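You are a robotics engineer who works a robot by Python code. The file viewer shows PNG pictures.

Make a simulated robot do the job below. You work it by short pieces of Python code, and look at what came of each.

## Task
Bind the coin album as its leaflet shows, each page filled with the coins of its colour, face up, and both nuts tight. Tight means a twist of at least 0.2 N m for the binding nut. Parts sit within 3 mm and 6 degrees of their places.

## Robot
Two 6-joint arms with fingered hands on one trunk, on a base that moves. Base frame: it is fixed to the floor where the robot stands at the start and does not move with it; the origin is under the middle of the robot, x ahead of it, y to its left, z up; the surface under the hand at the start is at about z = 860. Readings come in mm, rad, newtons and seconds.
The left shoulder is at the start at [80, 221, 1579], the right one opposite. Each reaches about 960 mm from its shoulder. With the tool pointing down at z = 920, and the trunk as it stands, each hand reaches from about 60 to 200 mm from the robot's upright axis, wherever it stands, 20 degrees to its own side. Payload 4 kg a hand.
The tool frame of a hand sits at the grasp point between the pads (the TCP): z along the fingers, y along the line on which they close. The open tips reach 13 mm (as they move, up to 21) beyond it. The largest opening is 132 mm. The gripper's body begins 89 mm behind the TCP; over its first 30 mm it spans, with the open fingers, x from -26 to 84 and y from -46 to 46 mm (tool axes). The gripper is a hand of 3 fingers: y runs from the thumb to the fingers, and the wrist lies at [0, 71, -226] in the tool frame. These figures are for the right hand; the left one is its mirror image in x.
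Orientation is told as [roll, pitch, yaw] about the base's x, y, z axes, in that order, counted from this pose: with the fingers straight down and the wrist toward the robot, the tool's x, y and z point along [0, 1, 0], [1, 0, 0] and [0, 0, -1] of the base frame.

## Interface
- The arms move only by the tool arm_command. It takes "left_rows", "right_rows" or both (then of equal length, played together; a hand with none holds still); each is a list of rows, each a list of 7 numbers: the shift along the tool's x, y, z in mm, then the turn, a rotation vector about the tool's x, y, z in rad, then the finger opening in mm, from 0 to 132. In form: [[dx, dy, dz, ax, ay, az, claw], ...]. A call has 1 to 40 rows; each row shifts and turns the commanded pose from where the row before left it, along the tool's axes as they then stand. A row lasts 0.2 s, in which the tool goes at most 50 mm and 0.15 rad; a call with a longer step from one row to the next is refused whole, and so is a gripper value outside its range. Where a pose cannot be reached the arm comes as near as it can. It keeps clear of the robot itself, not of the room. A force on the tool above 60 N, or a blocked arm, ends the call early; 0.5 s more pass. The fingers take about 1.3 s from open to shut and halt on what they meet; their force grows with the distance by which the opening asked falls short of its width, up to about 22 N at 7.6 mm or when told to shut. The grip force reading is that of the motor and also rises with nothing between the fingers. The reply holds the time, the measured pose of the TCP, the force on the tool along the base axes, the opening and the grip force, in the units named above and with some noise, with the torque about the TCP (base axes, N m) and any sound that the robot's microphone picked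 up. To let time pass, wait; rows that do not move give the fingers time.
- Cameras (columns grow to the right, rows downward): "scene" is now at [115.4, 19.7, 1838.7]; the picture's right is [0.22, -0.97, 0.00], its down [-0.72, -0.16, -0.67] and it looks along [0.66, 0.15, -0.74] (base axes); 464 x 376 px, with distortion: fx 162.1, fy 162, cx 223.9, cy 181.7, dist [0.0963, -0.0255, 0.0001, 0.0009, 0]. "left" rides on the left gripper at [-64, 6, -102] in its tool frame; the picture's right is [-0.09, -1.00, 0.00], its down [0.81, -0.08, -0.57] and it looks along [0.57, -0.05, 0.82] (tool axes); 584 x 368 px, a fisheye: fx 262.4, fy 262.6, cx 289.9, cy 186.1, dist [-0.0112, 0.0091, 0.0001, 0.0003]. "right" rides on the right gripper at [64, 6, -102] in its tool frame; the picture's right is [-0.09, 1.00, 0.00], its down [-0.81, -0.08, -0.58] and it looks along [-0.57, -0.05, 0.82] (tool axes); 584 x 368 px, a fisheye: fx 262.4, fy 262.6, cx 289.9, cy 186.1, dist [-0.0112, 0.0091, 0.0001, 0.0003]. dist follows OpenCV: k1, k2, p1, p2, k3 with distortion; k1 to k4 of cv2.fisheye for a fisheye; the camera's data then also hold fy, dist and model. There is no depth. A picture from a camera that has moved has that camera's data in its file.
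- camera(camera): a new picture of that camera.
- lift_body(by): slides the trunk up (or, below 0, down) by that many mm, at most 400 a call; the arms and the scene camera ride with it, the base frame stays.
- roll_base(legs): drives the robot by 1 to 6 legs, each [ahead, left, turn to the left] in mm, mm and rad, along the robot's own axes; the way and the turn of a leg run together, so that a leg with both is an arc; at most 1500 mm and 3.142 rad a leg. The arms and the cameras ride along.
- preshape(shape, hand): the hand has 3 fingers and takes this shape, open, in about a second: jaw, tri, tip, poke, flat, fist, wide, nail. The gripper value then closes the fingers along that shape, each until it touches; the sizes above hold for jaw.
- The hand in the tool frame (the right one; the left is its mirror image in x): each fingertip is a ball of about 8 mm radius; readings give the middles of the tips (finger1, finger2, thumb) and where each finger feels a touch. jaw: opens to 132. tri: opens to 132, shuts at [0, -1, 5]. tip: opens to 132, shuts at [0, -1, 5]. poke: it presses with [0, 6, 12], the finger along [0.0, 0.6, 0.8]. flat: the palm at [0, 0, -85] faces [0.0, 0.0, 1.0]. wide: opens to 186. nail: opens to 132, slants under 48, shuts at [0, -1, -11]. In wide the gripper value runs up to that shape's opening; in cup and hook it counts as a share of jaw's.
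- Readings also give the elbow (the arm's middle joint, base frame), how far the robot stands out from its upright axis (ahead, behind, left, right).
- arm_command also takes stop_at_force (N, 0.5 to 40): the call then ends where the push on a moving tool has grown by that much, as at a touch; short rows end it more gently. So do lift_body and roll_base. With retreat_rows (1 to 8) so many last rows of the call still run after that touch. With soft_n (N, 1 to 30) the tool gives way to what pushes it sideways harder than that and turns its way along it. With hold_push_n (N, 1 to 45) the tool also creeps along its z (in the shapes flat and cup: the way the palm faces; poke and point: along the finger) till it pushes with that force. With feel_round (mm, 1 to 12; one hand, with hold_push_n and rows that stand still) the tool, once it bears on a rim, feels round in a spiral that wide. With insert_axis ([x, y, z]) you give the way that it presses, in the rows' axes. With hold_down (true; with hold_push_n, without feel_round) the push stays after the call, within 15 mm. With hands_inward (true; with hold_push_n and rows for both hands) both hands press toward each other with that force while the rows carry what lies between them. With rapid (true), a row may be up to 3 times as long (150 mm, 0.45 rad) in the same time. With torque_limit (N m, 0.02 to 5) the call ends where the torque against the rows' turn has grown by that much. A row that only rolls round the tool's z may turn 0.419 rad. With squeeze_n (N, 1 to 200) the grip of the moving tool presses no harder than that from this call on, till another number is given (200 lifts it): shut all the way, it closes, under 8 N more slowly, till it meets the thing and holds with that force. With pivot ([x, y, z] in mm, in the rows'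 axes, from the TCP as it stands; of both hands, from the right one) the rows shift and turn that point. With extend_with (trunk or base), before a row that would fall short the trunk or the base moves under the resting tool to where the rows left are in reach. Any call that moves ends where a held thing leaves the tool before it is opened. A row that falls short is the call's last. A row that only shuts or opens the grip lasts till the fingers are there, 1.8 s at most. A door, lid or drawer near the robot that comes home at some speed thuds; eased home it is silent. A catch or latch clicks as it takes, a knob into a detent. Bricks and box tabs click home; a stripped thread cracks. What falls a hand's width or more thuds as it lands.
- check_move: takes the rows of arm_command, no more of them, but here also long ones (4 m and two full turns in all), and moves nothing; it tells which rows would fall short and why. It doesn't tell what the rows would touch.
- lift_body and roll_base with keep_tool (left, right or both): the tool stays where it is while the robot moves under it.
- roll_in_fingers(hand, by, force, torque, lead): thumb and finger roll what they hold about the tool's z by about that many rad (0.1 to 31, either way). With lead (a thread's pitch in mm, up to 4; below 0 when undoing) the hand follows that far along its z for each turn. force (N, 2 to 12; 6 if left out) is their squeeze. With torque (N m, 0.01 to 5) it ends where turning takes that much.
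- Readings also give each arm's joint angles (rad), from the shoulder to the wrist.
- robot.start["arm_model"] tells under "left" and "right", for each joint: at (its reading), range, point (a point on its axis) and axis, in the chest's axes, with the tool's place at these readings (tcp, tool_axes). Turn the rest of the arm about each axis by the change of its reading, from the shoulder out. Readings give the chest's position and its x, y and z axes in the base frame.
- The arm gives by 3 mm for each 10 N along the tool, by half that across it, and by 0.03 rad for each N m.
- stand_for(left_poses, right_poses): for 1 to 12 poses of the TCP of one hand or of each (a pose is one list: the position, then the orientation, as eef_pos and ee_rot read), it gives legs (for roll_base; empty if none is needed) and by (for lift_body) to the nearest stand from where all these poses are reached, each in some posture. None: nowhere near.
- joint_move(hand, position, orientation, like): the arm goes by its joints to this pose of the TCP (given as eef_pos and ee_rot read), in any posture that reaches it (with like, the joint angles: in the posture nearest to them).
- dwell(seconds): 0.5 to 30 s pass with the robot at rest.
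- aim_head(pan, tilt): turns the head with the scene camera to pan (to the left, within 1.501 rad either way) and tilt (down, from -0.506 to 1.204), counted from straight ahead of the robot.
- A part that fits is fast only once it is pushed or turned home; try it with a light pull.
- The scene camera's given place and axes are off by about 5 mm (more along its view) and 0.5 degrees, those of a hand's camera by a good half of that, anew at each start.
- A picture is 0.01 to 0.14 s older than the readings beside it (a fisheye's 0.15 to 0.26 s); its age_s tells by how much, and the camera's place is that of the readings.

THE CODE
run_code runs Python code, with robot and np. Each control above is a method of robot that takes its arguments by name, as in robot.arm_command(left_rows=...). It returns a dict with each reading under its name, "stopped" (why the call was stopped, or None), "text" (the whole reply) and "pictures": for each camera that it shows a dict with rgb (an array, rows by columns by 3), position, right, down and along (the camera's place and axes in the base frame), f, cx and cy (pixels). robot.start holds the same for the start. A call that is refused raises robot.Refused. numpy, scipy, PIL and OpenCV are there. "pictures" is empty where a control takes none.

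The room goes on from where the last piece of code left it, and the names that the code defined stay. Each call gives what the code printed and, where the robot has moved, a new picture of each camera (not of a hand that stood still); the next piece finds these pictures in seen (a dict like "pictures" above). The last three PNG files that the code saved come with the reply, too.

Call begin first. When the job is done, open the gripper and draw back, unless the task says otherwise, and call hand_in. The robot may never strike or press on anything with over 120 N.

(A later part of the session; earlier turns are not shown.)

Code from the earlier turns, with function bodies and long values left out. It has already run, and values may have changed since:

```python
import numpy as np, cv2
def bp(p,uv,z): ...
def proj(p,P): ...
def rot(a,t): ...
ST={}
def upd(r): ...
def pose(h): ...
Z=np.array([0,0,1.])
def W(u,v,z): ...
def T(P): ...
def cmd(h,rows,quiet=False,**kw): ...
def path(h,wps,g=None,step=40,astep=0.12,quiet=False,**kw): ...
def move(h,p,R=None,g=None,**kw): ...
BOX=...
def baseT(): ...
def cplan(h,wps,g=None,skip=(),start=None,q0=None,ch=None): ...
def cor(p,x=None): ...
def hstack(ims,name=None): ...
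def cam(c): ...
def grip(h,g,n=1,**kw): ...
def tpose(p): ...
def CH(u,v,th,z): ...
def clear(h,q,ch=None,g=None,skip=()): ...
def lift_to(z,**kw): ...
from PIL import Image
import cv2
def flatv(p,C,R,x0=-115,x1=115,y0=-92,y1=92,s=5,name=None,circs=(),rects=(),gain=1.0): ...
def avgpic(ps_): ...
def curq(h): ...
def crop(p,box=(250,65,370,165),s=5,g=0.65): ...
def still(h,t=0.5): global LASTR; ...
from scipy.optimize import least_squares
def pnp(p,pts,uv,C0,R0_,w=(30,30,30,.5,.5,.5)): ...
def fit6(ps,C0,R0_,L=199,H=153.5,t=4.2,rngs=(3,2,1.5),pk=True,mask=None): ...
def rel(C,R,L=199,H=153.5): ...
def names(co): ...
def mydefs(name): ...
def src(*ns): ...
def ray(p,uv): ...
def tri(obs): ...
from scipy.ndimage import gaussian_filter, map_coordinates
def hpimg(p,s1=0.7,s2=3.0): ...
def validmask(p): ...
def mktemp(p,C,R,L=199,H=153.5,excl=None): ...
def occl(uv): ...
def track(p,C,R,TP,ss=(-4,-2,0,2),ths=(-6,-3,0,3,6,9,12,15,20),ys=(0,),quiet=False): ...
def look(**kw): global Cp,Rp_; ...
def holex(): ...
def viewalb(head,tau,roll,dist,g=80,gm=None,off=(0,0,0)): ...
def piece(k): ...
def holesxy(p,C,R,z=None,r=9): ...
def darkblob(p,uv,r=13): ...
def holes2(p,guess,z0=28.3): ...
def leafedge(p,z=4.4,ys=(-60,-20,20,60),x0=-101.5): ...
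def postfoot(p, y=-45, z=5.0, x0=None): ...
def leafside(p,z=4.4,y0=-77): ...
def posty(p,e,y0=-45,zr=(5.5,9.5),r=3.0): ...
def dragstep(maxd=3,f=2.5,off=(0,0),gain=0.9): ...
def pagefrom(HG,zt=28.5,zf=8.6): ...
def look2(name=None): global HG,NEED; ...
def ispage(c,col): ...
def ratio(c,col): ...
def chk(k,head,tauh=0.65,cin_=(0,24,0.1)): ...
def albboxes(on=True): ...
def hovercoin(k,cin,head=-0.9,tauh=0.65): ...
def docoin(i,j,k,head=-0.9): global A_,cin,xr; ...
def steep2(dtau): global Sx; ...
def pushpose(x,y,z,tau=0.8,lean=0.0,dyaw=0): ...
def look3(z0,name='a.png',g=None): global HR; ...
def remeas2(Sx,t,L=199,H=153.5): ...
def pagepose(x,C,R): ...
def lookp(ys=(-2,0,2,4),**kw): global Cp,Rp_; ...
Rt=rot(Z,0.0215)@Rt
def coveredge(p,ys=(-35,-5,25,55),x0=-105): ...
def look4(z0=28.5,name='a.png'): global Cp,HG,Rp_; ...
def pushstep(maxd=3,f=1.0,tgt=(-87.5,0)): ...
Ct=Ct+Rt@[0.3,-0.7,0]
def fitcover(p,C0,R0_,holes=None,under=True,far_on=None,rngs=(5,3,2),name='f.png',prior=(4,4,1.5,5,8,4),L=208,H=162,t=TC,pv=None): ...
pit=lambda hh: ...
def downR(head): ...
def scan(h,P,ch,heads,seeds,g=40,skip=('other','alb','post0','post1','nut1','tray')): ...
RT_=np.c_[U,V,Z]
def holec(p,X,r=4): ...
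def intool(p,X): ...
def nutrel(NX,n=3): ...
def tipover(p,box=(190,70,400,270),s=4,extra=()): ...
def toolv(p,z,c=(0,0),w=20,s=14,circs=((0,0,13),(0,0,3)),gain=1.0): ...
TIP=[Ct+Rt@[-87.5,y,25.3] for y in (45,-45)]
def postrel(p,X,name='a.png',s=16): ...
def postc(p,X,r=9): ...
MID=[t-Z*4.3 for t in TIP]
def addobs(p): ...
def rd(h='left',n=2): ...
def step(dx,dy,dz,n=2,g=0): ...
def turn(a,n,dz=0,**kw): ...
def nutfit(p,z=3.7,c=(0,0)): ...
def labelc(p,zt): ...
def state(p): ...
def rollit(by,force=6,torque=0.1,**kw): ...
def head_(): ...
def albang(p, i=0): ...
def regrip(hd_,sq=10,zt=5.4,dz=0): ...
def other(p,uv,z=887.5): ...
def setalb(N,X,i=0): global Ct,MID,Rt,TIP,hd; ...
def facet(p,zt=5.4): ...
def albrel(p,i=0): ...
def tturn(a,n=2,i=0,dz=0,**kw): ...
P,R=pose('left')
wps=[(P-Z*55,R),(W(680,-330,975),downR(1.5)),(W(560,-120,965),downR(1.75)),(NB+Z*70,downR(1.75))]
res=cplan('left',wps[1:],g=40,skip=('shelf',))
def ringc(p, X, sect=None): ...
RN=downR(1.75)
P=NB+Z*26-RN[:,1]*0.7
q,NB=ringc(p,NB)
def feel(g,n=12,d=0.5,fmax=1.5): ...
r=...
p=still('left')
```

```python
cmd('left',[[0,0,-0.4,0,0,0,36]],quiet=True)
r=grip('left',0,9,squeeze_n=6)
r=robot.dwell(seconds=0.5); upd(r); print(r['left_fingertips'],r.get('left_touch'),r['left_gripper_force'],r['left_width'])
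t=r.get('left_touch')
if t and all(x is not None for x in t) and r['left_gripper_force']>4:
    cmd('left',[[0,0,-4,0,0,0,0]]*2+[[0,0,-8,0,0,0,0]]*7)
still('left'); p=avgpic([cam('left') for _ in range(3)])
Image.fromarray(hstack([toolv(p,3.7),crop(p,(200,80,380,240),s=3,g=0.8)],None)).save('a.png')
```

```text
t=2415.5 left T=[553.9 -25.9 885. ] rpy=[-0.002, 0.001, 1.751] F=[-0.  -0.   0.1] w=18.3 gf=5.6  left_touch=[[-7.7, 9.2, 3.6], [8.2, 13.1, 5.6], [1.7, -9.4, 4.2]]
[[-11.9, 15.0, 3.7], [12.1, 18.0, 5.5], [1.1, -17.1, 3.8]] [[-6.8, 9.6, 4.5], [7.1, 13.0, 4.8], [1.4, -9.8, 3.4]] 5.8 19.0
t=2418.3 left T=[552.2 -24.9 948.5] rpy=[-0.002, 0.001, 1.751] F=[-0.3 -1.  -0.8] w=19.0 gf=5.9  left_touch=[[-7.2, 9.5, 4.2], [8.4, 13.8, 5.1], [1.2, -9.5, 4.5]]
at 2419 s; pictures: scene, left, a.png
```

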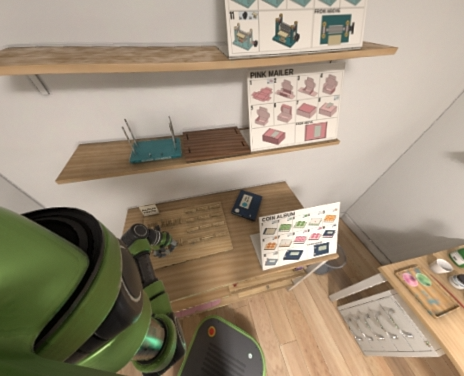

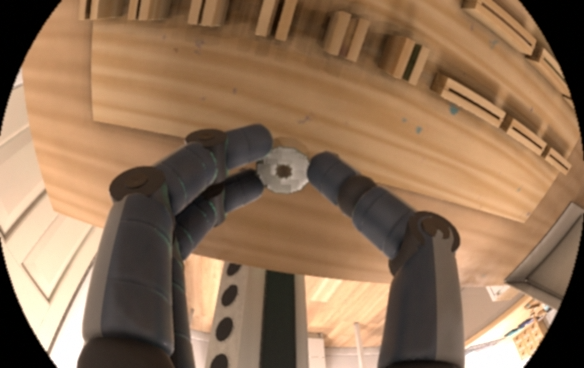

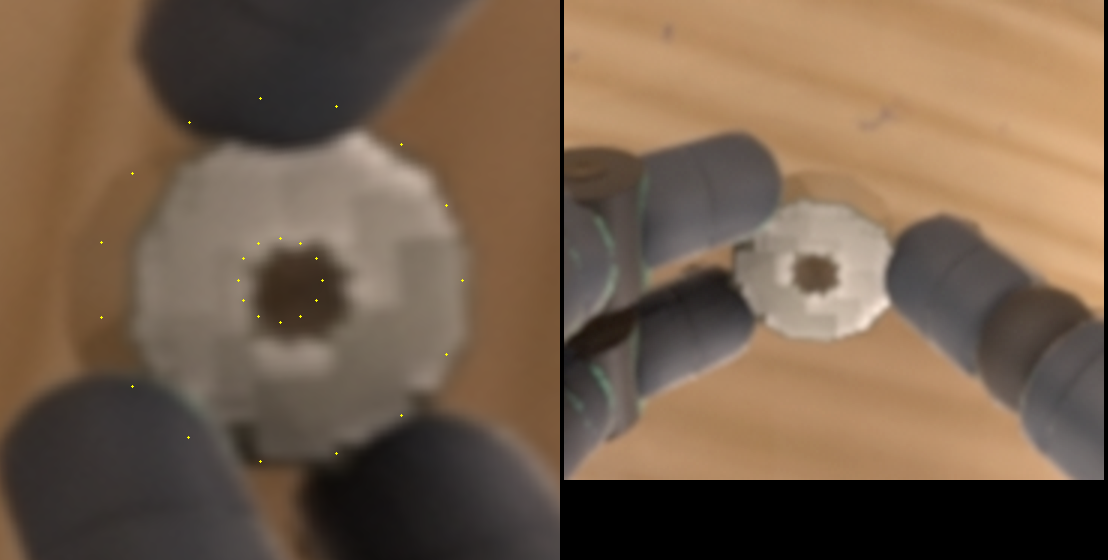

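```python
BOX.pop('nut1',None)
P,R=pose('left')
wps=[(W(560,-120,965),downR(1.75)),(W(660,-310,965),downR(1.6))]
res=cplan('left',wps,g=19,skip=()); print(res); assert res['err']<1 and res['clear'][0]>18
path('left',wps,g=0,quiet=True,step=30)
lift_to(1450,keep_tool='left')
RN=downR(1.5); N0=Ct+Rt@[-87.5,45,0]; N0[2]=895
wps=[(N0+Z*62,RN)]
res=cplan('left',wps,g=19,skip=()); print(res); assert res['err']<1 and res['clear'][0]>18
path('left',wps,g=0,quiet=True,step=30)
still('left'); p=avgpic([cam('left') for _ in range(3)]); print(intool(p,N0),T(tpose(p)[0]))
q=intool(p,N0)
Image.fromarray(hstack([toolv(p,3.7),toolv(p,q[2],c=q[:2],s=14)],None)).save('a.png')
```

```text
{'err': np.float64(0.0), 'margin': np.float64(0.25), 'clear': (31.7, 'rack', 1), 'q': array([ 0.2 ,  0.18,  0.  ,  1.57,  0.62, -1.43,  2.04]), 'jump': np.float64(0.08)}
chest 1454.1 None
{'err': np.float64(0.0), 'margin': np.float64(0.43), 'clear': (54.8, 'post0', 2), 'q': array([ 0.04,  0.62,  0.  ,  1.09,  0.61, -1.37,  2.06]), 'jump': np.float64(0.14)}
[ 0.34  5.18 62.9 ] [ 741.25 -456.37  957.9 ]
at 2426 s; pictures: scene, right, left, a.png
```

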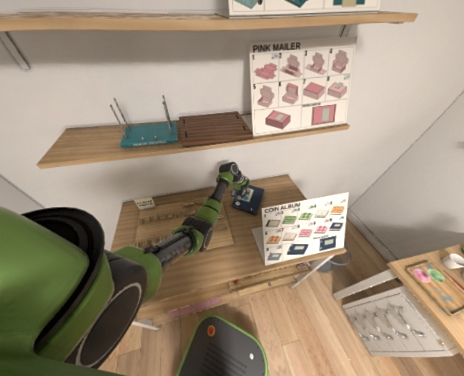

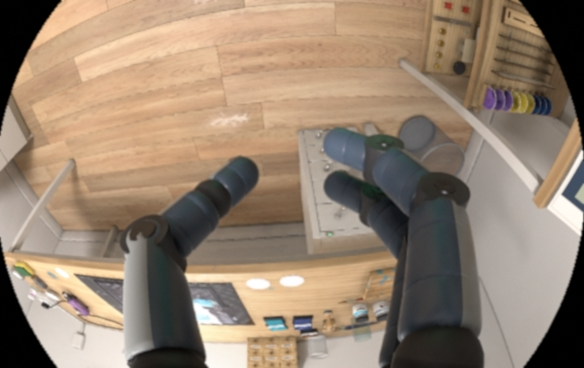

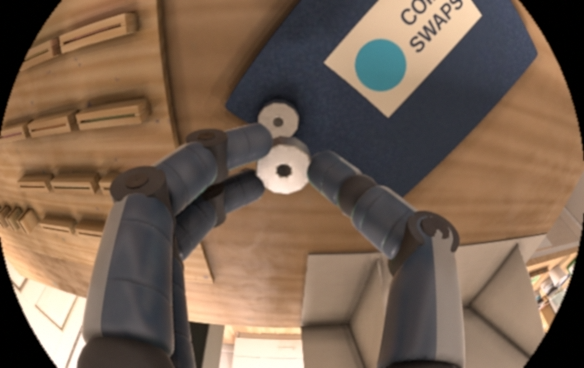

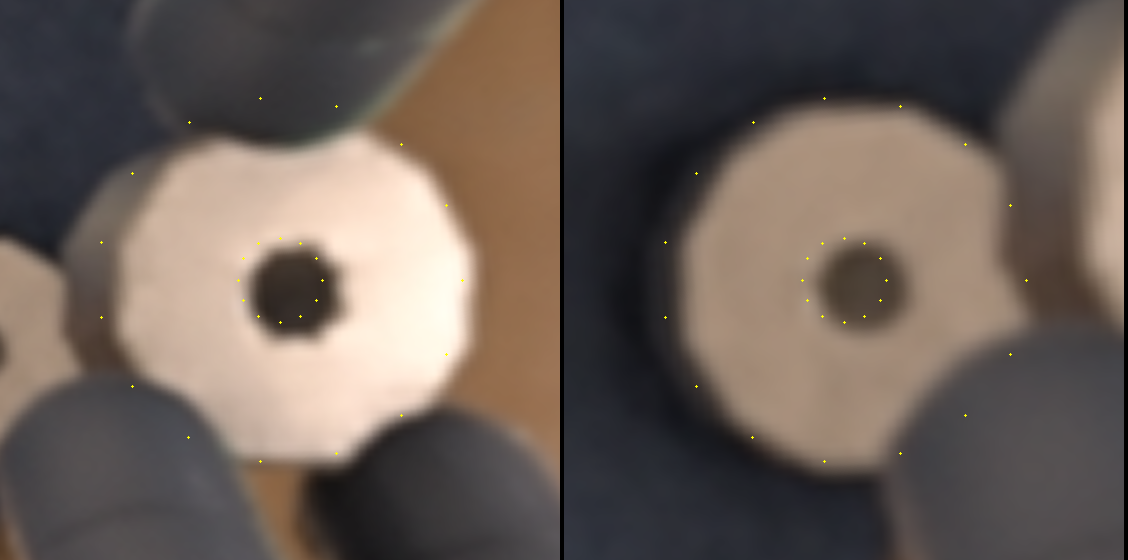

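```python
q=nutfit(p); pB=p
RN=downR(1.5); print(T(TIP[1]))
OB=[[],[]]
for (dx,dy,dz) in ((0,3,60),(40,3,35),(22,3,21)):
    P=TIP[1]+Z*dz+RN[:,0]*dx+RN[:,1]*dy
    res=cplan('left',[(P,RN)],g=19,skip=('post0','post1')); print(res['clear'],res['margin']); assert res['clear'][0]>8 and res['err']<1,res
    move('left',P,RN,g=0,quiet=True,step=20); still('left'); p=avgpic([cam('left') for _ in range(2)])
    o=postc(p,MID[1],r=12)
    if o is not None: OB[1].append(o); X=np.array(bp(*o,887.0)).reshape(-1)[:3]; print(np.round(T(X),1),'tool',np.round(intool(p,X),1))
print(T(tri(OB[1])[0]))
q=nutfit(p)
postrel(p,X+Z*3)
```

```text
hole px [283.07 169.93] tool [0.87 1.15 3.7 ] cam T [ 741.2 -456.4  957.9]
[ 687.83 -523.33  890.1 ]
(53.3, 'alb', 1) 0.68
[ 688.7 -522.6  887. ] tool [-5.2 -2.4 64.6]
(28.3, 'alb', 1) 0.74
[ 688.2 -523.7  887. ] tool [-41.5  -2.8  40.2]
(14.3, 'alb', 2) 0.81
[ 688.8 -523.2  887. ] tool [-24.8   0.1  24. ]
[ 688.03 -523.21  884.86]
hole px [283.5  170.12] tool [0.95 0.95 3.7 ] cam T [ 664.1 -521.5  910.9]
model tip in tool [-24.8   0.1  21. ]
at 2433 s; pictures: scene, left, a.png
```

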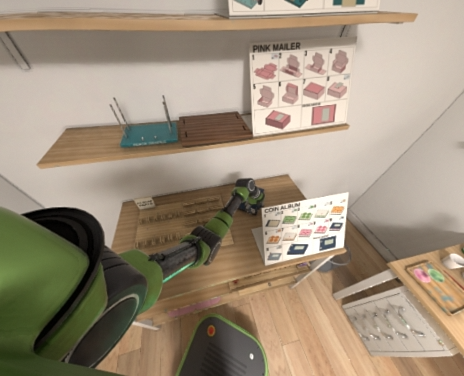

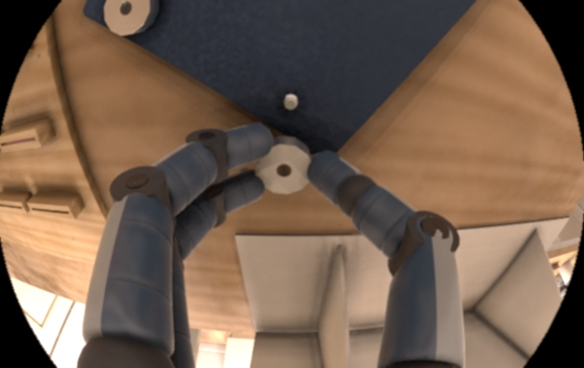

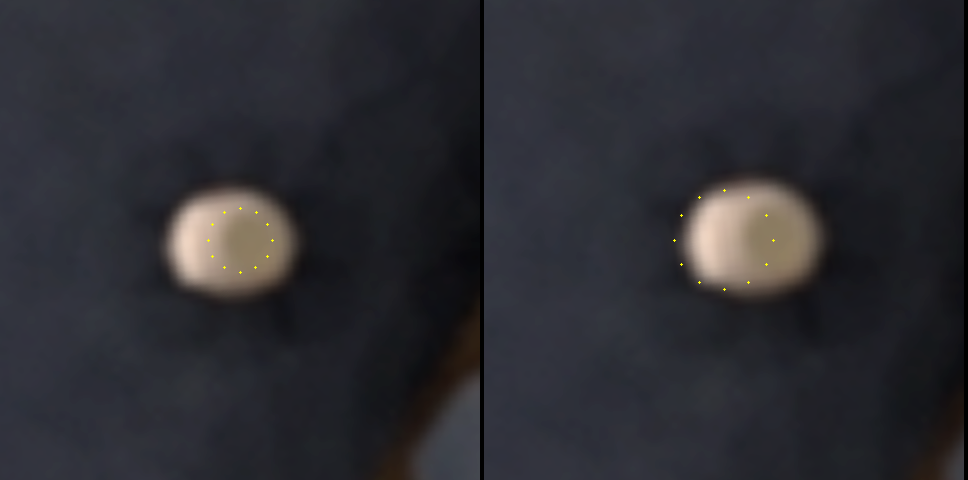

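```python
cmd('left',[[-8.25,-0.43,0,0,0,0,0]]*3+[[0,0,3,0,0,0,0]],quiet=True)
p=still('left'); print(T(tpose(p)[0]),T(X))
r=cmd('left',[[0,0,1,0,0,0,0]]*9,stop_at_force=2.0,quiet=True); print(r['stopped'])
F=step(0,0,0)
for i in range(7):
    if F[2]<-3 and np.abs(F[:2]).max()<0.7: break
    F=step(round(float(np.clip(F[0]*0.3,-0.6,0.6)),2),round(float(np.clip(F[1]*0.3,-0.6,0.6)),2),0.6 if F[2]>-3 else 0)
p=still('left'); nutfit(p); Image.fromarray(hstack([toolv(p,3.7),crop(p,(220,100,360,240),s=4,g=0.8)],None)).save('a.png')
```

```text
[ 687.59 -524.74  906.95] [ 688.83 -523.17  887.  ]
stopped in row 6 (left hand): the force on the tool changed by as much as was asked; the commanded pose now lies on the row's line, as far along as the tool got
d (0, 0, 0) T [ 691.6 -523.7  901.7] cam [ 689.6 -524.8  902.5] Ftool [-0.42 -0.55 -0.07] Tq [-0.04 -0.02 -0.03] w 17.9
d (-0.13, -0.17, 0.6) T [ 691.6 -523.6  901.7] cam [ 689.6 -524.7  902.5] Ftool [-0.34 -0.47  0.12] Tq [-0.02 -0.    0.01] w 17.9
d (-0.1, -0.14, 0.6) T [ 691.8 -524.1  901.3] cam [ 689.8 -525.3  902.2] Ftool [ 1.7   1.7  -1.64] Tq [-0.04 -0.01  0.  ] w 17.8
d (0.51, 0.51, 0.6) T [ 691.6 -523.5  901.2] cam [ 689.6 -524.8  902. ] Ftool [ 0.54  0.56 -1.99] Tq [-0.02  0.   -0.01] w 17.3
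d (0.16, 0.17, 0.6) T [ 690.2 -521.2  902.4] cam [ 688.6 -525.2  903.4] Ftool [ 0.14 -0.04 -3.4 ] Tq [-0.03 -0.01 -0.04] w 17.5
hole px [282.85 170.26] tool [1.05 1.23 3.7 ] cam T [ 688.7 -525.2  903.4]
at 2444 s; pictures: scene, left, a.png
```

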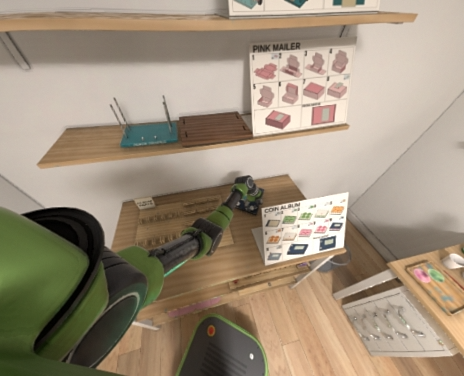

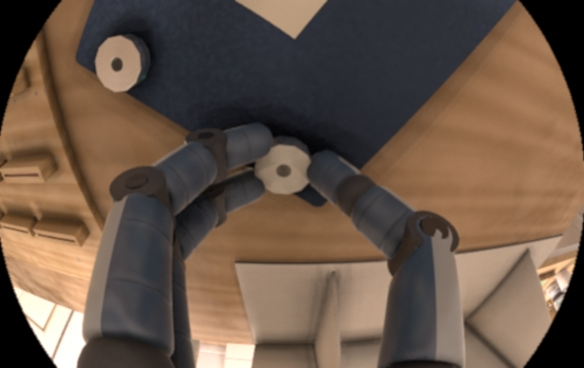

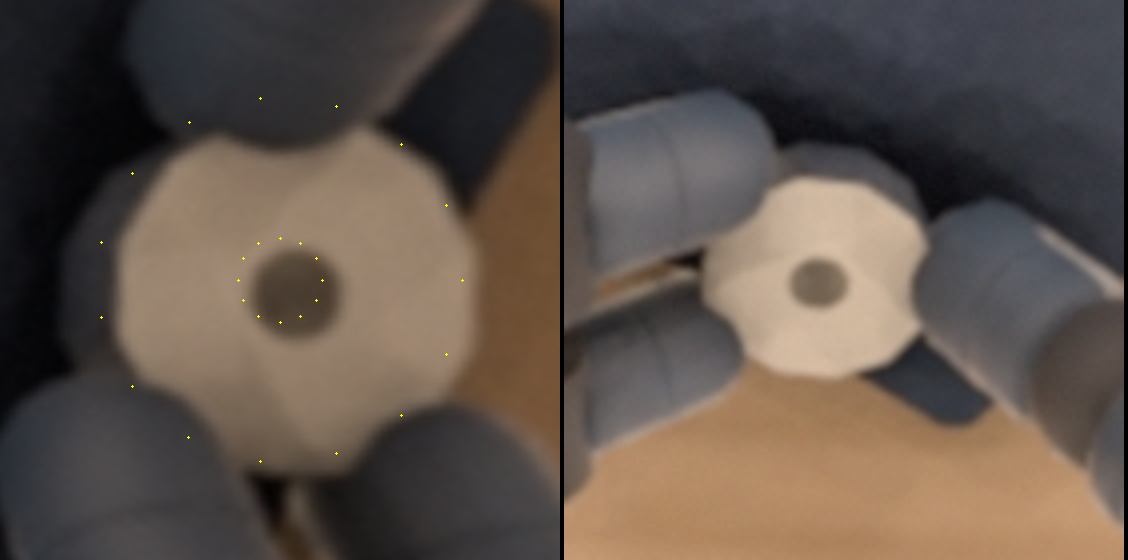

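```python
P,R=pose('left')
for a in (-0.35,1.0):
    print(a,cplan('left',[(P,R@rot([0,0,1],a))],g=18,skip=('alb','post0','post1','table')))
turn(-0.3,5,pivot=[1.0,1.1,0])
for i in range(3): F=turn(0.42,6,pivot=[1.0,1.1,0])
p=still('left'); nutfit(p); Image.fromarray(hstack([toolv(p,3.7),crop(p,(220,100,360,240),s=4,g=0.8)],None)).save('a.png')
```

```text
-0.35 {'err': np.float64(0.0), 'margin': np.float64(0.51), 'clear': (64.7, 'leaf13', 29), 'q': array([-0.13,  0.57,  0.  ,  1.02,  0.4 , -1.  ,  2.49]), 'jump': np.float64(0.14)}
1.0 {'err': np.float64(10.8), 'margin': np.float64(0.18), 'clear': (72.8, 'leafs3', 8), 'q': array([-0.09,  1.01,  0.  ,  0.21,  0.65, -1.48,  1.06]), 'jump': np.float64(0.21)}
turn -0.3 None T [ 691.9 -521.8  900.5] cam [ 690.1 -524.8  902. ] head 1.79 Ftool [-0.77 -0.85 -1.81] Tq [-0.02 -0.    0.07] w 17.5
turn 0.42 None T [ 690.  -522.4  899.9] cam [ 689.  -523.   901.8] head 1.38 Ftool [-0.36 -0.82 -0.56] Tq [-0.04 -0.01 -0.04] w 17.5
turn 0.42 None T [ 689.5 -522.2  899.8] cam [ 686.1 -523.4  900.4] head 0.96 Ftool [ 1.53 -0.08 -0.13] Tq [ 0.01  0.01 -0.04] w 17.7
turn 0.42 None T [ 689.7 -522.6  899.6] cam [ 687.7 -524.5  901.3] head 0.7 Ftool [-1.26  0.07  0.59] Tq [-0.02  0.01 -0.02] w 18.5
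hole px [282.89 170.94] tool [1.41 1.19 3.7 ] cam T [ 687.7 -524.5  901.3]
at 2455 s; pictures: scene, left, a.png
```

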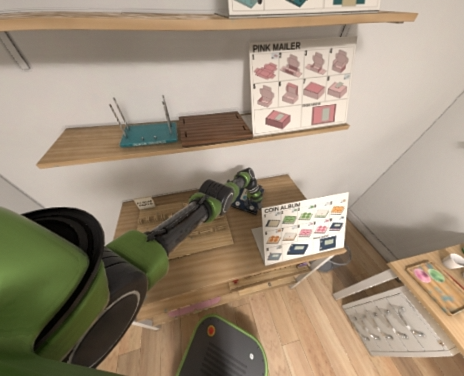

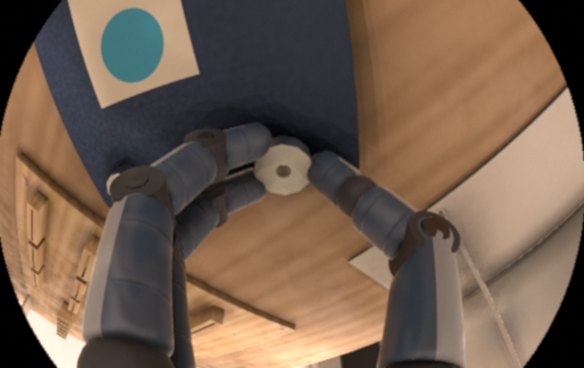

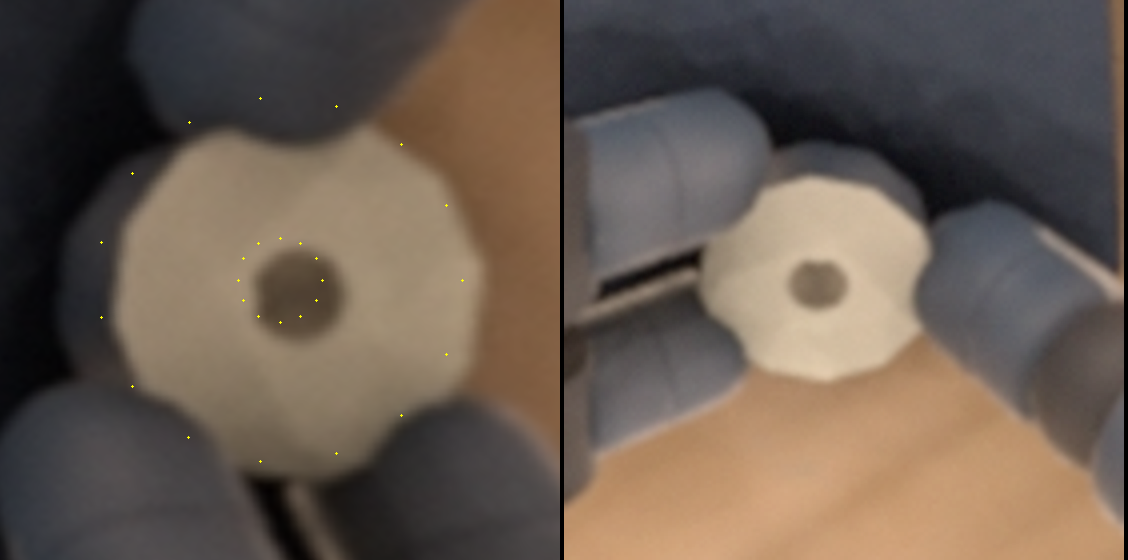

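```python
F=step(-0.3,0,-0.6); F2=step(0,0,-0.6); step(0,0,1.2)
if max(F[2],F2[2])>1.5:
    grip('left',34,3,quiet=True)
    cmd('left',[[0,0,0,0,0,-0.1,34]]*6,quiet=True)
    cmd('left',[[0,0,-10,0,0,0,34]]*4,quiet=True)
    p=still('left'); print(T(tpose(p)[0]),head_())
    ch=CH(*baseT(),1400); print(clear('right',curq('right'),ch,skip=('other',)))
    Image.fromarray(p['rgb']).resize((584*2,368*2),Image.BICUBIC).save('l.png')
```

```text
d (-0.3, 0, -0.6) T [ 689.8 -522.3  899.6] cam [ 687.8 -524.2  901.4] Ftool [-1.42 -0.7   0.98] Tq [-0.03 -0.01  0.02] w 18.7
d (0, 0, -0.6) T [ 689.8 -522.2  899.6] cam [ 687.9 -524.2  901.4] Ftool [-0.92 -0.26  1.33] Tq [ 0.02  0.01 -0.01] w 18.7
d (0, 0, 1.2) T [ 689.8 -522.2  899.6] cam [ 687.8 -524.2  901.4] Ftool [-0.88 -0.47  1.12] Tq [ 0.01 -0.   -0.03] w 18.7
at 2459 s; pictures: scene
```

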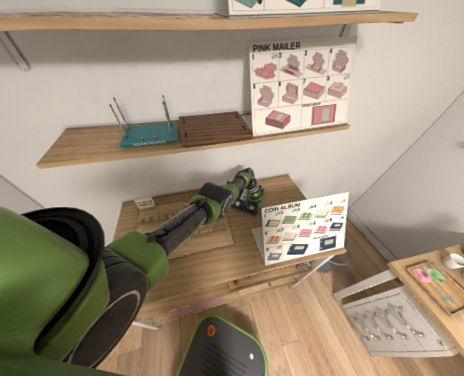

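```python
r=cmd('left',[[0,0,0,0,0,0,0]]*2,quiet=True); print(r['text'][-900:]); print(curq('left'),r['left_mean force'])
print(robot.check_move(left_rows=[[0,0,-1,0,0,0,0],[0,0,0,0,0,-0.1,0]])['text'])
```

```text
oint angles: [-0.082, 0.983, 0.0, 0.248, 0.702, -1.412, 1.22]
left_elbow: [572.8, 69.4, 1278.8]
right_eef_pos: [287.6, -632.2, 979.5]
right_ee_rot: [-0.127, -0.043, 0.649]
right_contact_force: [-1.4, -0.1, 0.1]
right_mean force: [-0.22, 0.26, 0.05]
right_wrist_torque: [0.0, 0.03, -0.01]
right_width: 29.5
right_gripper_force: 0.1
right_shape: jaw
right_fingertips: [[11.8, 22.1, 6.1], [-12.0, 22.8, 5.4], [-0.2, -23.9, 3.7]]
right_joint angles: [1.227, -0.309, 0.0, 2.353, -0.585, -1.679, -2.012]
right_elbow: [207.3, -267.4, 1087.9]
left joints allow a turn about the tool's z of: [0.0, -1.396]
trunk travel left (down, up): [-707.0, 133.0]
robot x, y, heading: [159.4, -125.5, -0.014]
stands out: [797.0, 290.0, 297.0, 557.0]
chest position: [160.8, -120.7, 1454.0]
chest axes: [[1.0, -0.0094, -0.0026], [0.0094, 1.0, 0.0005], [0.0026, -0.0005, 1.0]]
head pan, tilt: [0.398, 0.801]
stops so far: 1
[-0.08  0.98  0.    0.25  0.7  -1.41  1.22] [0.54, -0.58, -1.35]
every row is in reach
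left fingertips at the last pose, as now bent (base frame): [[878.0, -14.0, 897.0], [854.0, -10.0, 897.0], [861.0, -45.0, 898.0]]
at 2460 s; pictures: scene
```

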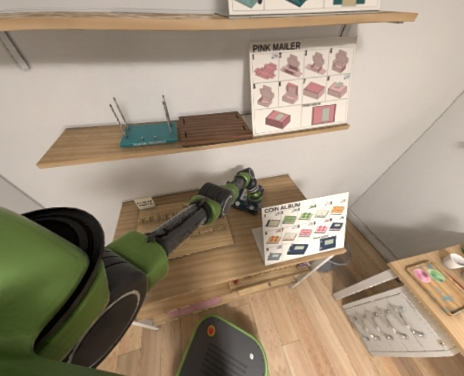

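```python
grip('left',36,3,quiet=True)
cmd('left',[[0,0,0,0,0,-0.1,36]]*7,quiet=True)
p=still('left'); nutfit(p); print(head_()); pk=p
cmd('left',[[0,0,-10,0,0,0,36]]*4,quiet=True)
lift_to(1400,keep_tool='left')
upd(robot.preshape(shape='jaw',hand='left')); 
for g in (36,24):
    grip('left',g,3,quiet=True); upd(robot.dwell(seconds=0.5)); print(g,ST['left_width'],ST['left_fingertips'])
grip('left',36,2,quiet=True)
p=still('left'); print(T(tpose(p)[0]),head_(),curq('left'))
Image.fromarray(hstack([toolv(pk,3.7),crop(p,(200,60,380,240),s=3,g=0.8)],None)).save('a.png')
```

```text
hole px [286.3  166.39] tool [-1.07 -0.11  3.7 ] cam T [ 687.4 -521.9  901.7]
1.397
chest 1402.7 None
36 36.2 [[-11.7, 26.1, 4.9], [12.1, 26.5, 6.6], [-0.2, -27.6, 3.5]]
24 24.6 [[-12.5, 20.3, 5.2], [11.8, 20.3, 5.1], [0.1, -20.9, 3.6]]
[ 686.77 -521.73  940.08] 1.397 [-0.1   0.63  0.    1.18  0.58 -1.42  2.15]
at 2474 s; pictures: scene, right, left, a.png
```

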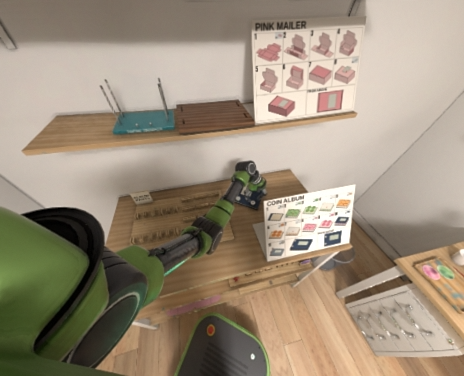

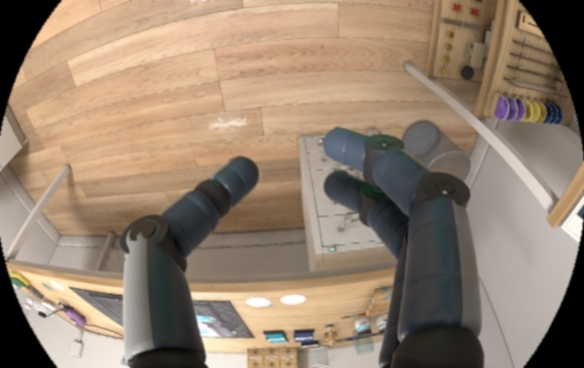

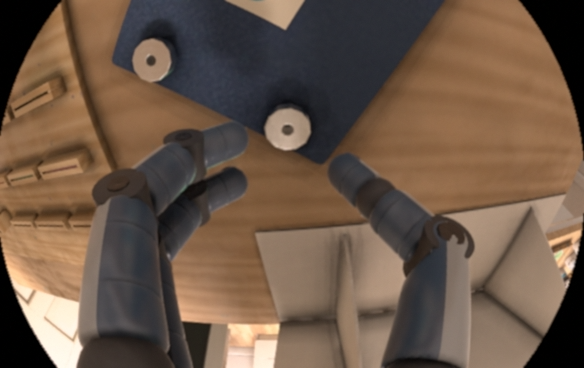

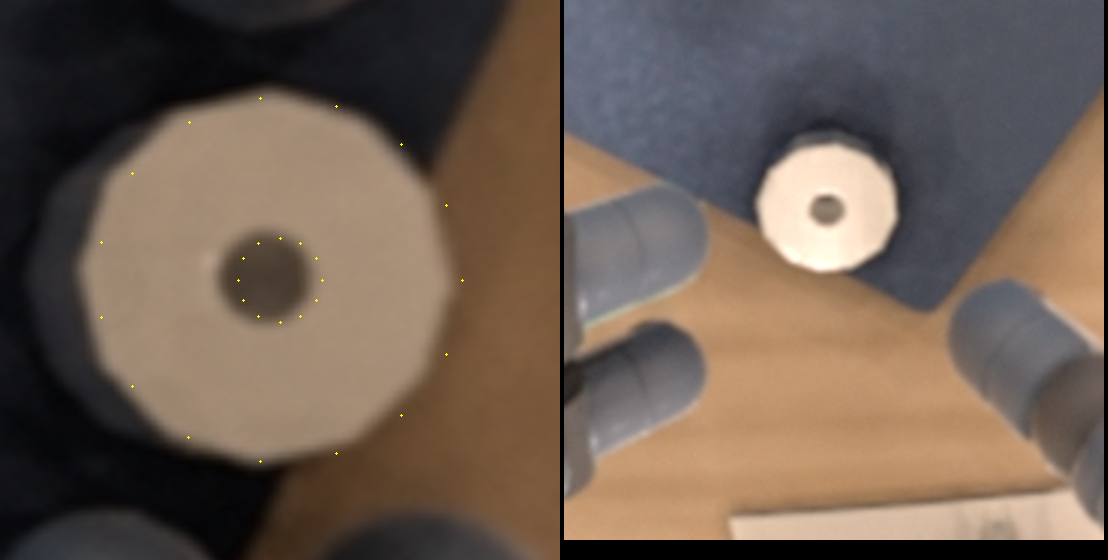

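```python
N1=W(688,-522,896.8); q,N1=ringc(p,N1)
RN=downR(1.9); P=N1-RN[:,1]*0.7+Z*3.5
for a in (0,1.3): print(cplan('left',[(P+Z*10,RN),(P,RN@rot([0,0,1],a))],g=34,skip=('alb','post0','post1','table')))
move('left',P+Z*16,RN,g=34,quiet=True,step=15)
p=still('left'); q,N1=ringc(p,N1)
cmd('left',[[q[0]/3,(q[1]-0.7)/3,(q[2]-3.2)/3,0,0,0,34]]*3,quiet=True)
p=still('left'); nutfit(p,3.2)
def stroke(a=1.26,n=3,tl=0.2,piv=(0,0.8,0)):
    for k in range(n):
        r=cmd('left',[[0,0,0,0,0,a/n/4,0]]*4,quiet=True,torque_limit=tl,pivot=list(piv)); T0=r['left_wrist_torque'][2]
        r2=robot.dwell(seconds=0.5); upd(r2); R=pose('left')[1]; p=cam('left')
        print('  head',round(head_(),2),(r['stopped'] or '')[:40],'F',np.round(R.T@r2['left_mean force'],1),'Tz',T0,r2['left_wrist_torque'][2],'facet',facet(p,ZT),'z',round(tpose(p)[0][2],1),'tz',[t and t[2] for t in (r2.get('left_touch') or [])])
        if r['stopped'] or abs((R.T@r2['left_mean force'])[2])>6: return False
    return True
ZT=3.2
regrip(1.9,sq=8,zt=ZT); stroke()
p=cam('left'); Image.fromarray(hstack([toolv(p,ZT),crop(p,(220,100,360,240),s=4,g=0.8)],None)).save('a.png')
```

```text
ring [-1.75 -0.27 43.28] R 13.03 T [ 688.7 -522.3  896.8]
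{'err': np.float64(0.0), 'margin': np.float64(0.38), 'clear': (59.8, 'leaf13', 29), 'q': array([-0.14,  0.56,  0.  ,  1.17,  0.33, -1.12,  2.62]), 'jump': np.float64(0.13)}
{'err': np.float64(0.0), 'margin': np.float64(0.36), 'clear': (59.9, 'leaf13', 29), 'q': array([-0.09,  0.91,  0.  ,  0.55,  0.67, -1.65,  1.3 ]), 'jump': np.float64(0.16)}
ring [-0.8  -0.09 21.81] R 13.14 T [ 688.  -523.2  896.8]
hole px [282.92 168.38] tool [-0.23  1.29  3.2 ] cam T [ 688.1 -525.7  899.3]
hole px [281.36 168.13] tool [-0.29  1.98  3.2 ] cam T [ 689.  -526.6  897.8]
hole px [285.05 168.24] tool [-0.38  0.37  3.2 ] cam T [ 687.7 -523.8  898.6]
grip 7.7 15.3 [[-10.4, 11.1, 4.3], [6.3, 10.0, 4.1], [-2.1, -11.0, 3.9]] [0.06, -1.37, -0.17]
  head 1.48  F [-0.1  0.7  0.2] Tz 0.07 0.04 facet (-0.05, 0.09, array([-1.4,  0.9])) z 899.1 tz [4.6, 4.3, 4.6]
  head 1.06  F [-0.  -0.   0.1] Tz 0.05 -0.02 facet (-0.056, 0.13, array([-1.4,  0.5])) z 898.7 tz [3.8, 4.8, 3.9]
  head 0.64  F [-1.1  1.7  0.1] Tz 0.04 0.02 facet (-0.075, 0.19, array([-1.5,  0.7])) z 899.2 tz [5.3, 5.0, 4.3]
at 2490 s; pictures: scene, left, a.png
```

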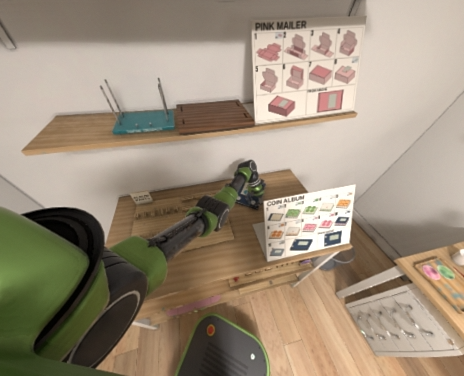

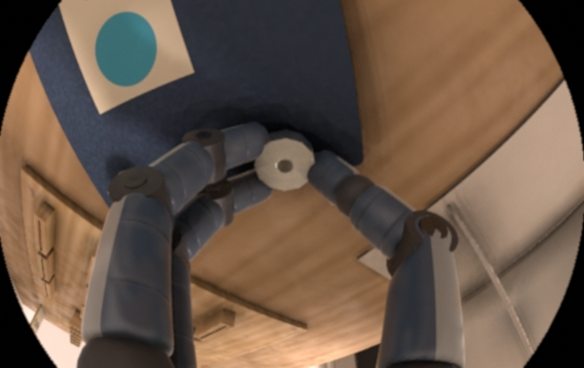

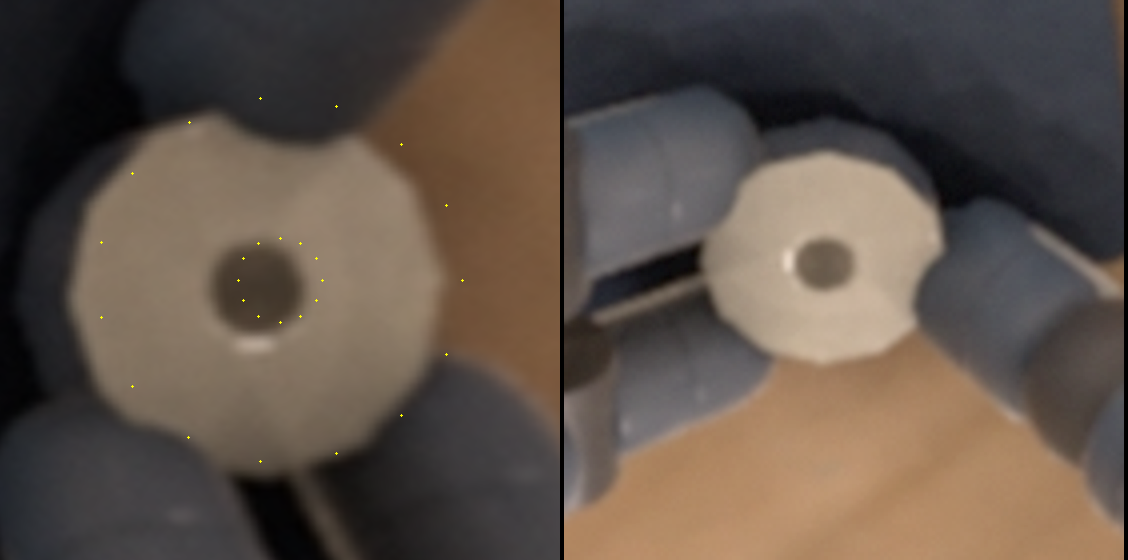

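```python
ZT=2.0
for s_ in range(5):
    regrip(1.9,sq=8,zt=ZT); ok=stroke(n=2,tl=0.12); ZT+=0.22
    if not ok: break
p=cam('left'); Image.fromarray(hstack([toolv(p,ZT),crop(p,(220,100,360,240),s=4,g=0.8)],None)).save('a.png')
```

```text
hole px [294.78 165.24] tool [-3.   -3.61  2.  ] cam T [ 686.6 -522.5  900. ]
hole px [284.35 171.44] tool [0.54 0.58 2.  ] cam T [ 690.6 -526.1  898.3]
grip 8.2 14.8 [[-7.8, 10.7, 4.6], [8.1, 10.1, 5.0], [0.1, -11.0, 4.6]] [-0.55, 0.01, -0.23]
  head 1.27  F [1.  0.3 0.1] Tz 0.0 -0.01 facet (0.1, 0.2, array([0.9, 0.3])) z 898.1 tz [5.5, 5.5, 4.3]
  head 0.64  F [ 1.3 -0.1  0.2] Tz 0.01 0.04 facet (0.09, 0.17, array([0.8, 0.3])) z 899.6 tz [4.9, 5.0, 3.5]
hole px [287.48 168.09] tool [-1.15 -0.63  2.22] cam T [ 690.4 -528.4  900.2]
hole px [284.02 169.29] tool [-0.41  0.81  2.22] cam T [ 692.8 -529.   898.9]
grip 7.6 18.6 [[-8.9, 10.9, 5.4], [7.7, 10.9, 4.9], [-1.6, -11.1, 3.7]] [0.95, -0.56, 0.01]
  head 1.27  F [ 2.1 -1.2 -0. ] Tz 0.02 0.0 facet (0.246, 0.21, array([0.4, 0.4])) z 899.9 tz [5.4, 5.1, 4.8]
  head 0.64  F [-1.1  1.   0. ] Tz 0.01 0.0 facet (0.223, 0.18, array([-0.9,  1.3])) z 899.9 tz [6.2, 5.2, 4.1]
hole px [290.81 165.27] tool [-2.57 -1.95  2.44] cam T [ 691.7 -527.   900.7]
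hole px [287.49 170.07] tool [-0.01 -0.74  2.44] cam T [ 693.1 -527.9  898.3]
grip 8.2 16.4 [[-7.8, 13.5, 4.4], [6.9, 11.1, 5.3], [-0.3, -10.0, 3.9]] [-0.13, -0.24, -0.11]
  head 1.27  F [ 2.2 -0.2 -0. ] Tz 0.04 0.05 facet (-0.151, 0.17, array([0.2, 1.1])) z 898.7 tz [5.3, 4.8, 4.2]
  head 0.64  F [ 2.1  0.1 -0.2] Tz 0.0 0.02 facet (-0.143, 0.15, array([0.2, 1.4])) z 898.0 tz [5.0, 3.5, 4.1]
hole px [287.56 166.08] tool [-1.9  -0.6   2.66] cam T [ 693.7 -530.8  899.1]
hole px [285.72 169.23] tool [-0.24  0.06  2.66] cam T [ 694.3 -529.3  899.2]
grip 8.3 18.8 [[-9.3, 11.6, 5.4], [8.5, 11.3, 5.3], [-0.3, -11.1, 4.1]] [0.51, -0.49, 0.16]
  head 1.27  F [ 1.1 -0.2  0.1] Tz 0.03 0.04 facet (0.033, 0.13, array([0. , 1.6])) z 899.3 tz [4.9, 5.1, 4.4]
  head 0.64  F [ 2.5 -0.7 -1.1] Tz -0.01 0.01 facet (0.019, 0.17, array([0.5, 1.5])) z 899.7 tz [5.9, 4.4, 4.1]
hole px [284.78 166.52] tool [-1.44  0.57  2.88] cam T [ 695.2 -529.9  897.5]
hole px [285.22 170.31] tool [0.47 0.22 2.88] cam T [ 694.9 -529.1  898.9]
grip 8.1 15.2 [[-7.3, 12.0, 4.7], [7.6, 9.4, 4.3], [0.1, -9.8, 4.3]] [1.81, -0.94, 0.19]
  head 1.28  F [ 2.7  0.6 -0.4] Tz 0.03 0.05 facet (0.184, 0.21, array([0.7, 1.6])) z 899.5 tz [5.4, 4.5, 4.3]
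  head 0.64  F [ 1.1 -1.1 -0.3] Tz 0.04 0.03 facet (0.159, 0.19, array([0.4, 1.2])) z 899.8 tz [5.3, 5.3, 3.7]
at 2555 s; pictures: scene, left, a.png
```

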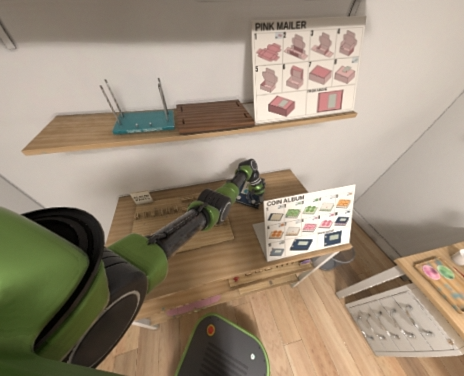

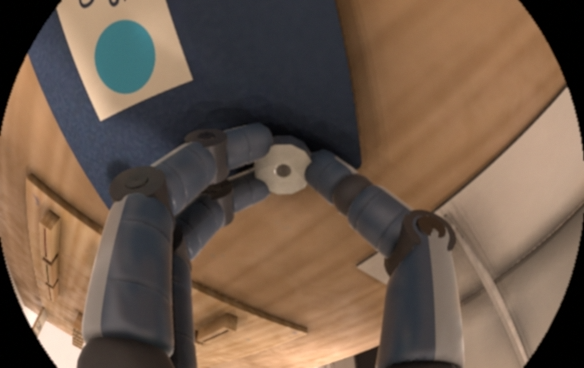

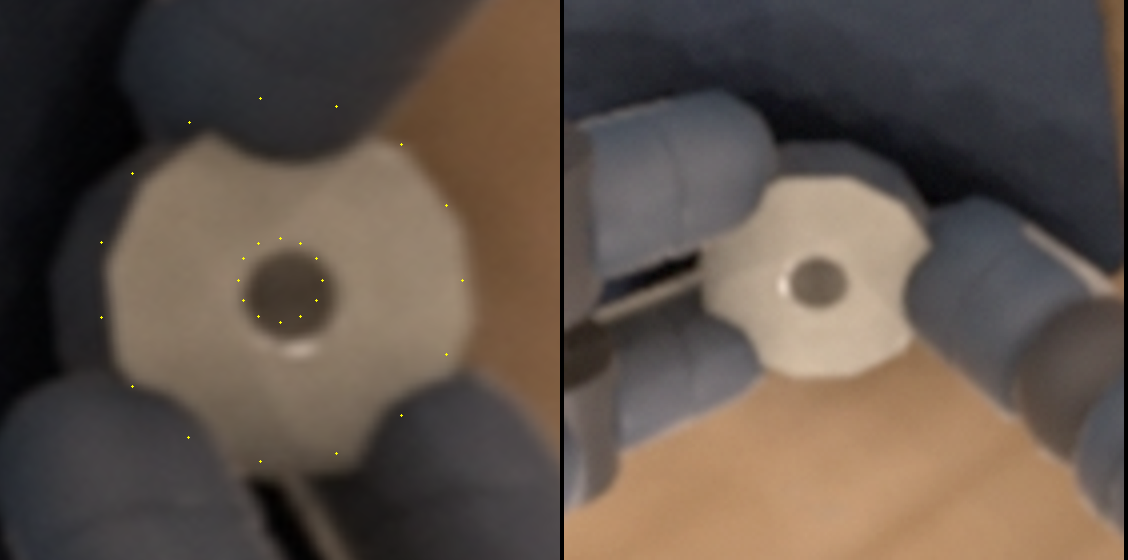

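```python
def regrip(hd_,sq=10,zt=5.4,dz=0,tgt=(0.3,1.1),verbose=False):
    grip('left',32,3,quiet=True)
    P,R=pose('left'); a=head_()-hd_; n=max(1,int(np.ceil(abs(a)/0.14)))
    cmd('left',[[0,0,-1,0,0,0,32]]+[[0,0,0,0,0,a/n,32]]*n+[[0,0,1+dz,0,0,0,32]],quiet=True)
    for i in range(3):
        p=still('left'); q=facet(p,zt)[2]; d=q-tgt
        if np.abs(d).max()<0.7: break
        cmd('left',[[d[0]*0.8,d[1]*0.8,0,0,0,0,32]],quiet=True)
    t0=LASTR.get('left_touch')
    r=grip('left',0,7,squeeze_n=sq,quiet=True); r=robot.dwell(seconds=0.5); upd(r)
    print('grip at',np.round(T(tpose(p)[0]),1),'pre-touch',t0,r['left_gripper_force'],r['left_width'],r['left_mean force'])
for s_ in range(6):
    regrip(1.9,sq=8,zt=ZT); ok=stroke(n=2,tl=0.1); ZT+=0.2
    if not ok: break
p=cam('left'); Image.fromarray(hstack([toolv(p,ZT),crop(p,(220,100,360,240),s=4,g=0.8)],None)).save('a.png')
```

```text
grip at [ 696.5 -530.9  899.7] pre-touch None 7.7 17.4 [1.29, -1.36, 0.2]
  head 1.27  F [2.5 0.1 0.7] Tz 0.02 0.0 facet (-0.168, 0.17, array([-0.,  2.])) z 899.3 tz [4.5, 4.4, 4.3]
  head 0.64  F [ 0.7  1.1 -0.1] Tz 0.01 0.01 facet (-0.172, 0.16, array([-0.5,  2.3])) z 899.9 tz [5.1, 4.7, 4.0]
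grip at [ 699.5 -531.6  900.3] pre-touch None 8.2 16.5 [1.23, -0.57, -0.03]
  head 1.27  F [ 2.2 -0.6  0. ] Tz 0.02 0.04 facet (-0.05, 0.1, array([0.9, 2.2])) z 898.5 tz [4.6, 4.9, 3.8]
  head 0.64  F [ 1.4  0.2 -0.4] Tz 0.04 0.03 facet (-0.049, 0.16, array([1. , 2.2])) z 898.1 tz [4.3, 4.8, 4.4]
grip at [ 702.2 -531.5  900.6] pre-touch None 8.1 16.7 [1.17, -0.93, -0.19]
  head 1.27  F [ 2.3 -0.2 -0.1] Tz -0.01 0.03 facet (0.201, 0.22, array([0.7, 2. ])) z 898.6 tz [4.9, 4.8, 3.0]
  head 0.64  F [ 0.2  1.2 -0.1] Tz 0.07 0.03 facet (0.195, 0.23, array([0.3, 2.3])) z 898.2 tz [4.8, 5.1, 3.0]
grip at [ 705.3 -531.7  897.6] pre-touch None 5.6 17.1 [-0.02, -0.28, -0.26]
  head 1.27  F [-0.3 -0.5 -0.3] Tz -0.02 0.0 facet (0.19, 0.21, array([1.1, 1.6])) z 898.9 tz [5.4, 4.7, 2.7]
  head 0.64  F [ 1.6 -0.5 -0.1] Tz 0.04 -0.01 facet (0.158, 0.21, array([1.3, 1.4])) z 898.1 tz [4.5, 3.5, 4.3]
grip at [ 707.3 -533.6  899.5] pre-touch None 7.0 19.7 [1.44, -0.71, 0.16]
  head 1.27  F [ 1.6 -1.2  0.4] Tz 0.04 -0.01 facet (-0.166, 0.2, array([1. , 1.7])) z 899.1 tz [4.8, 4.6, 3.7]
  head 0.64  F [-1.1 -1.   0. ] Tz 0.03 0.03 facet (-0.166, 0.19, array([1.8, 1.9])) z 899.7 tz [4.0, 4.9, 2.3]
grip at [ 708.9 -533.1  900.3] pre-touch None 5.1 17.3 [-1.26, 1.06, 0.08]
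  head 1.27  F [ 2.4  1.1 -0.5] Tz 0.03 0.01 facet (-0.059, 0.18, array([1.3, 0.9])) z 898.8 tz [5.8, 5.0, 3.5]
  head 0.64  F [-1.8  0.5  0.5] Tz 0.05 -0.01 facet (-0.073, 0.17, array([0.5, 0.3])) z 898.9 tz [5.1, 5.1, 2.7]
at 2638 s; pictures: scene, left, a.png
```

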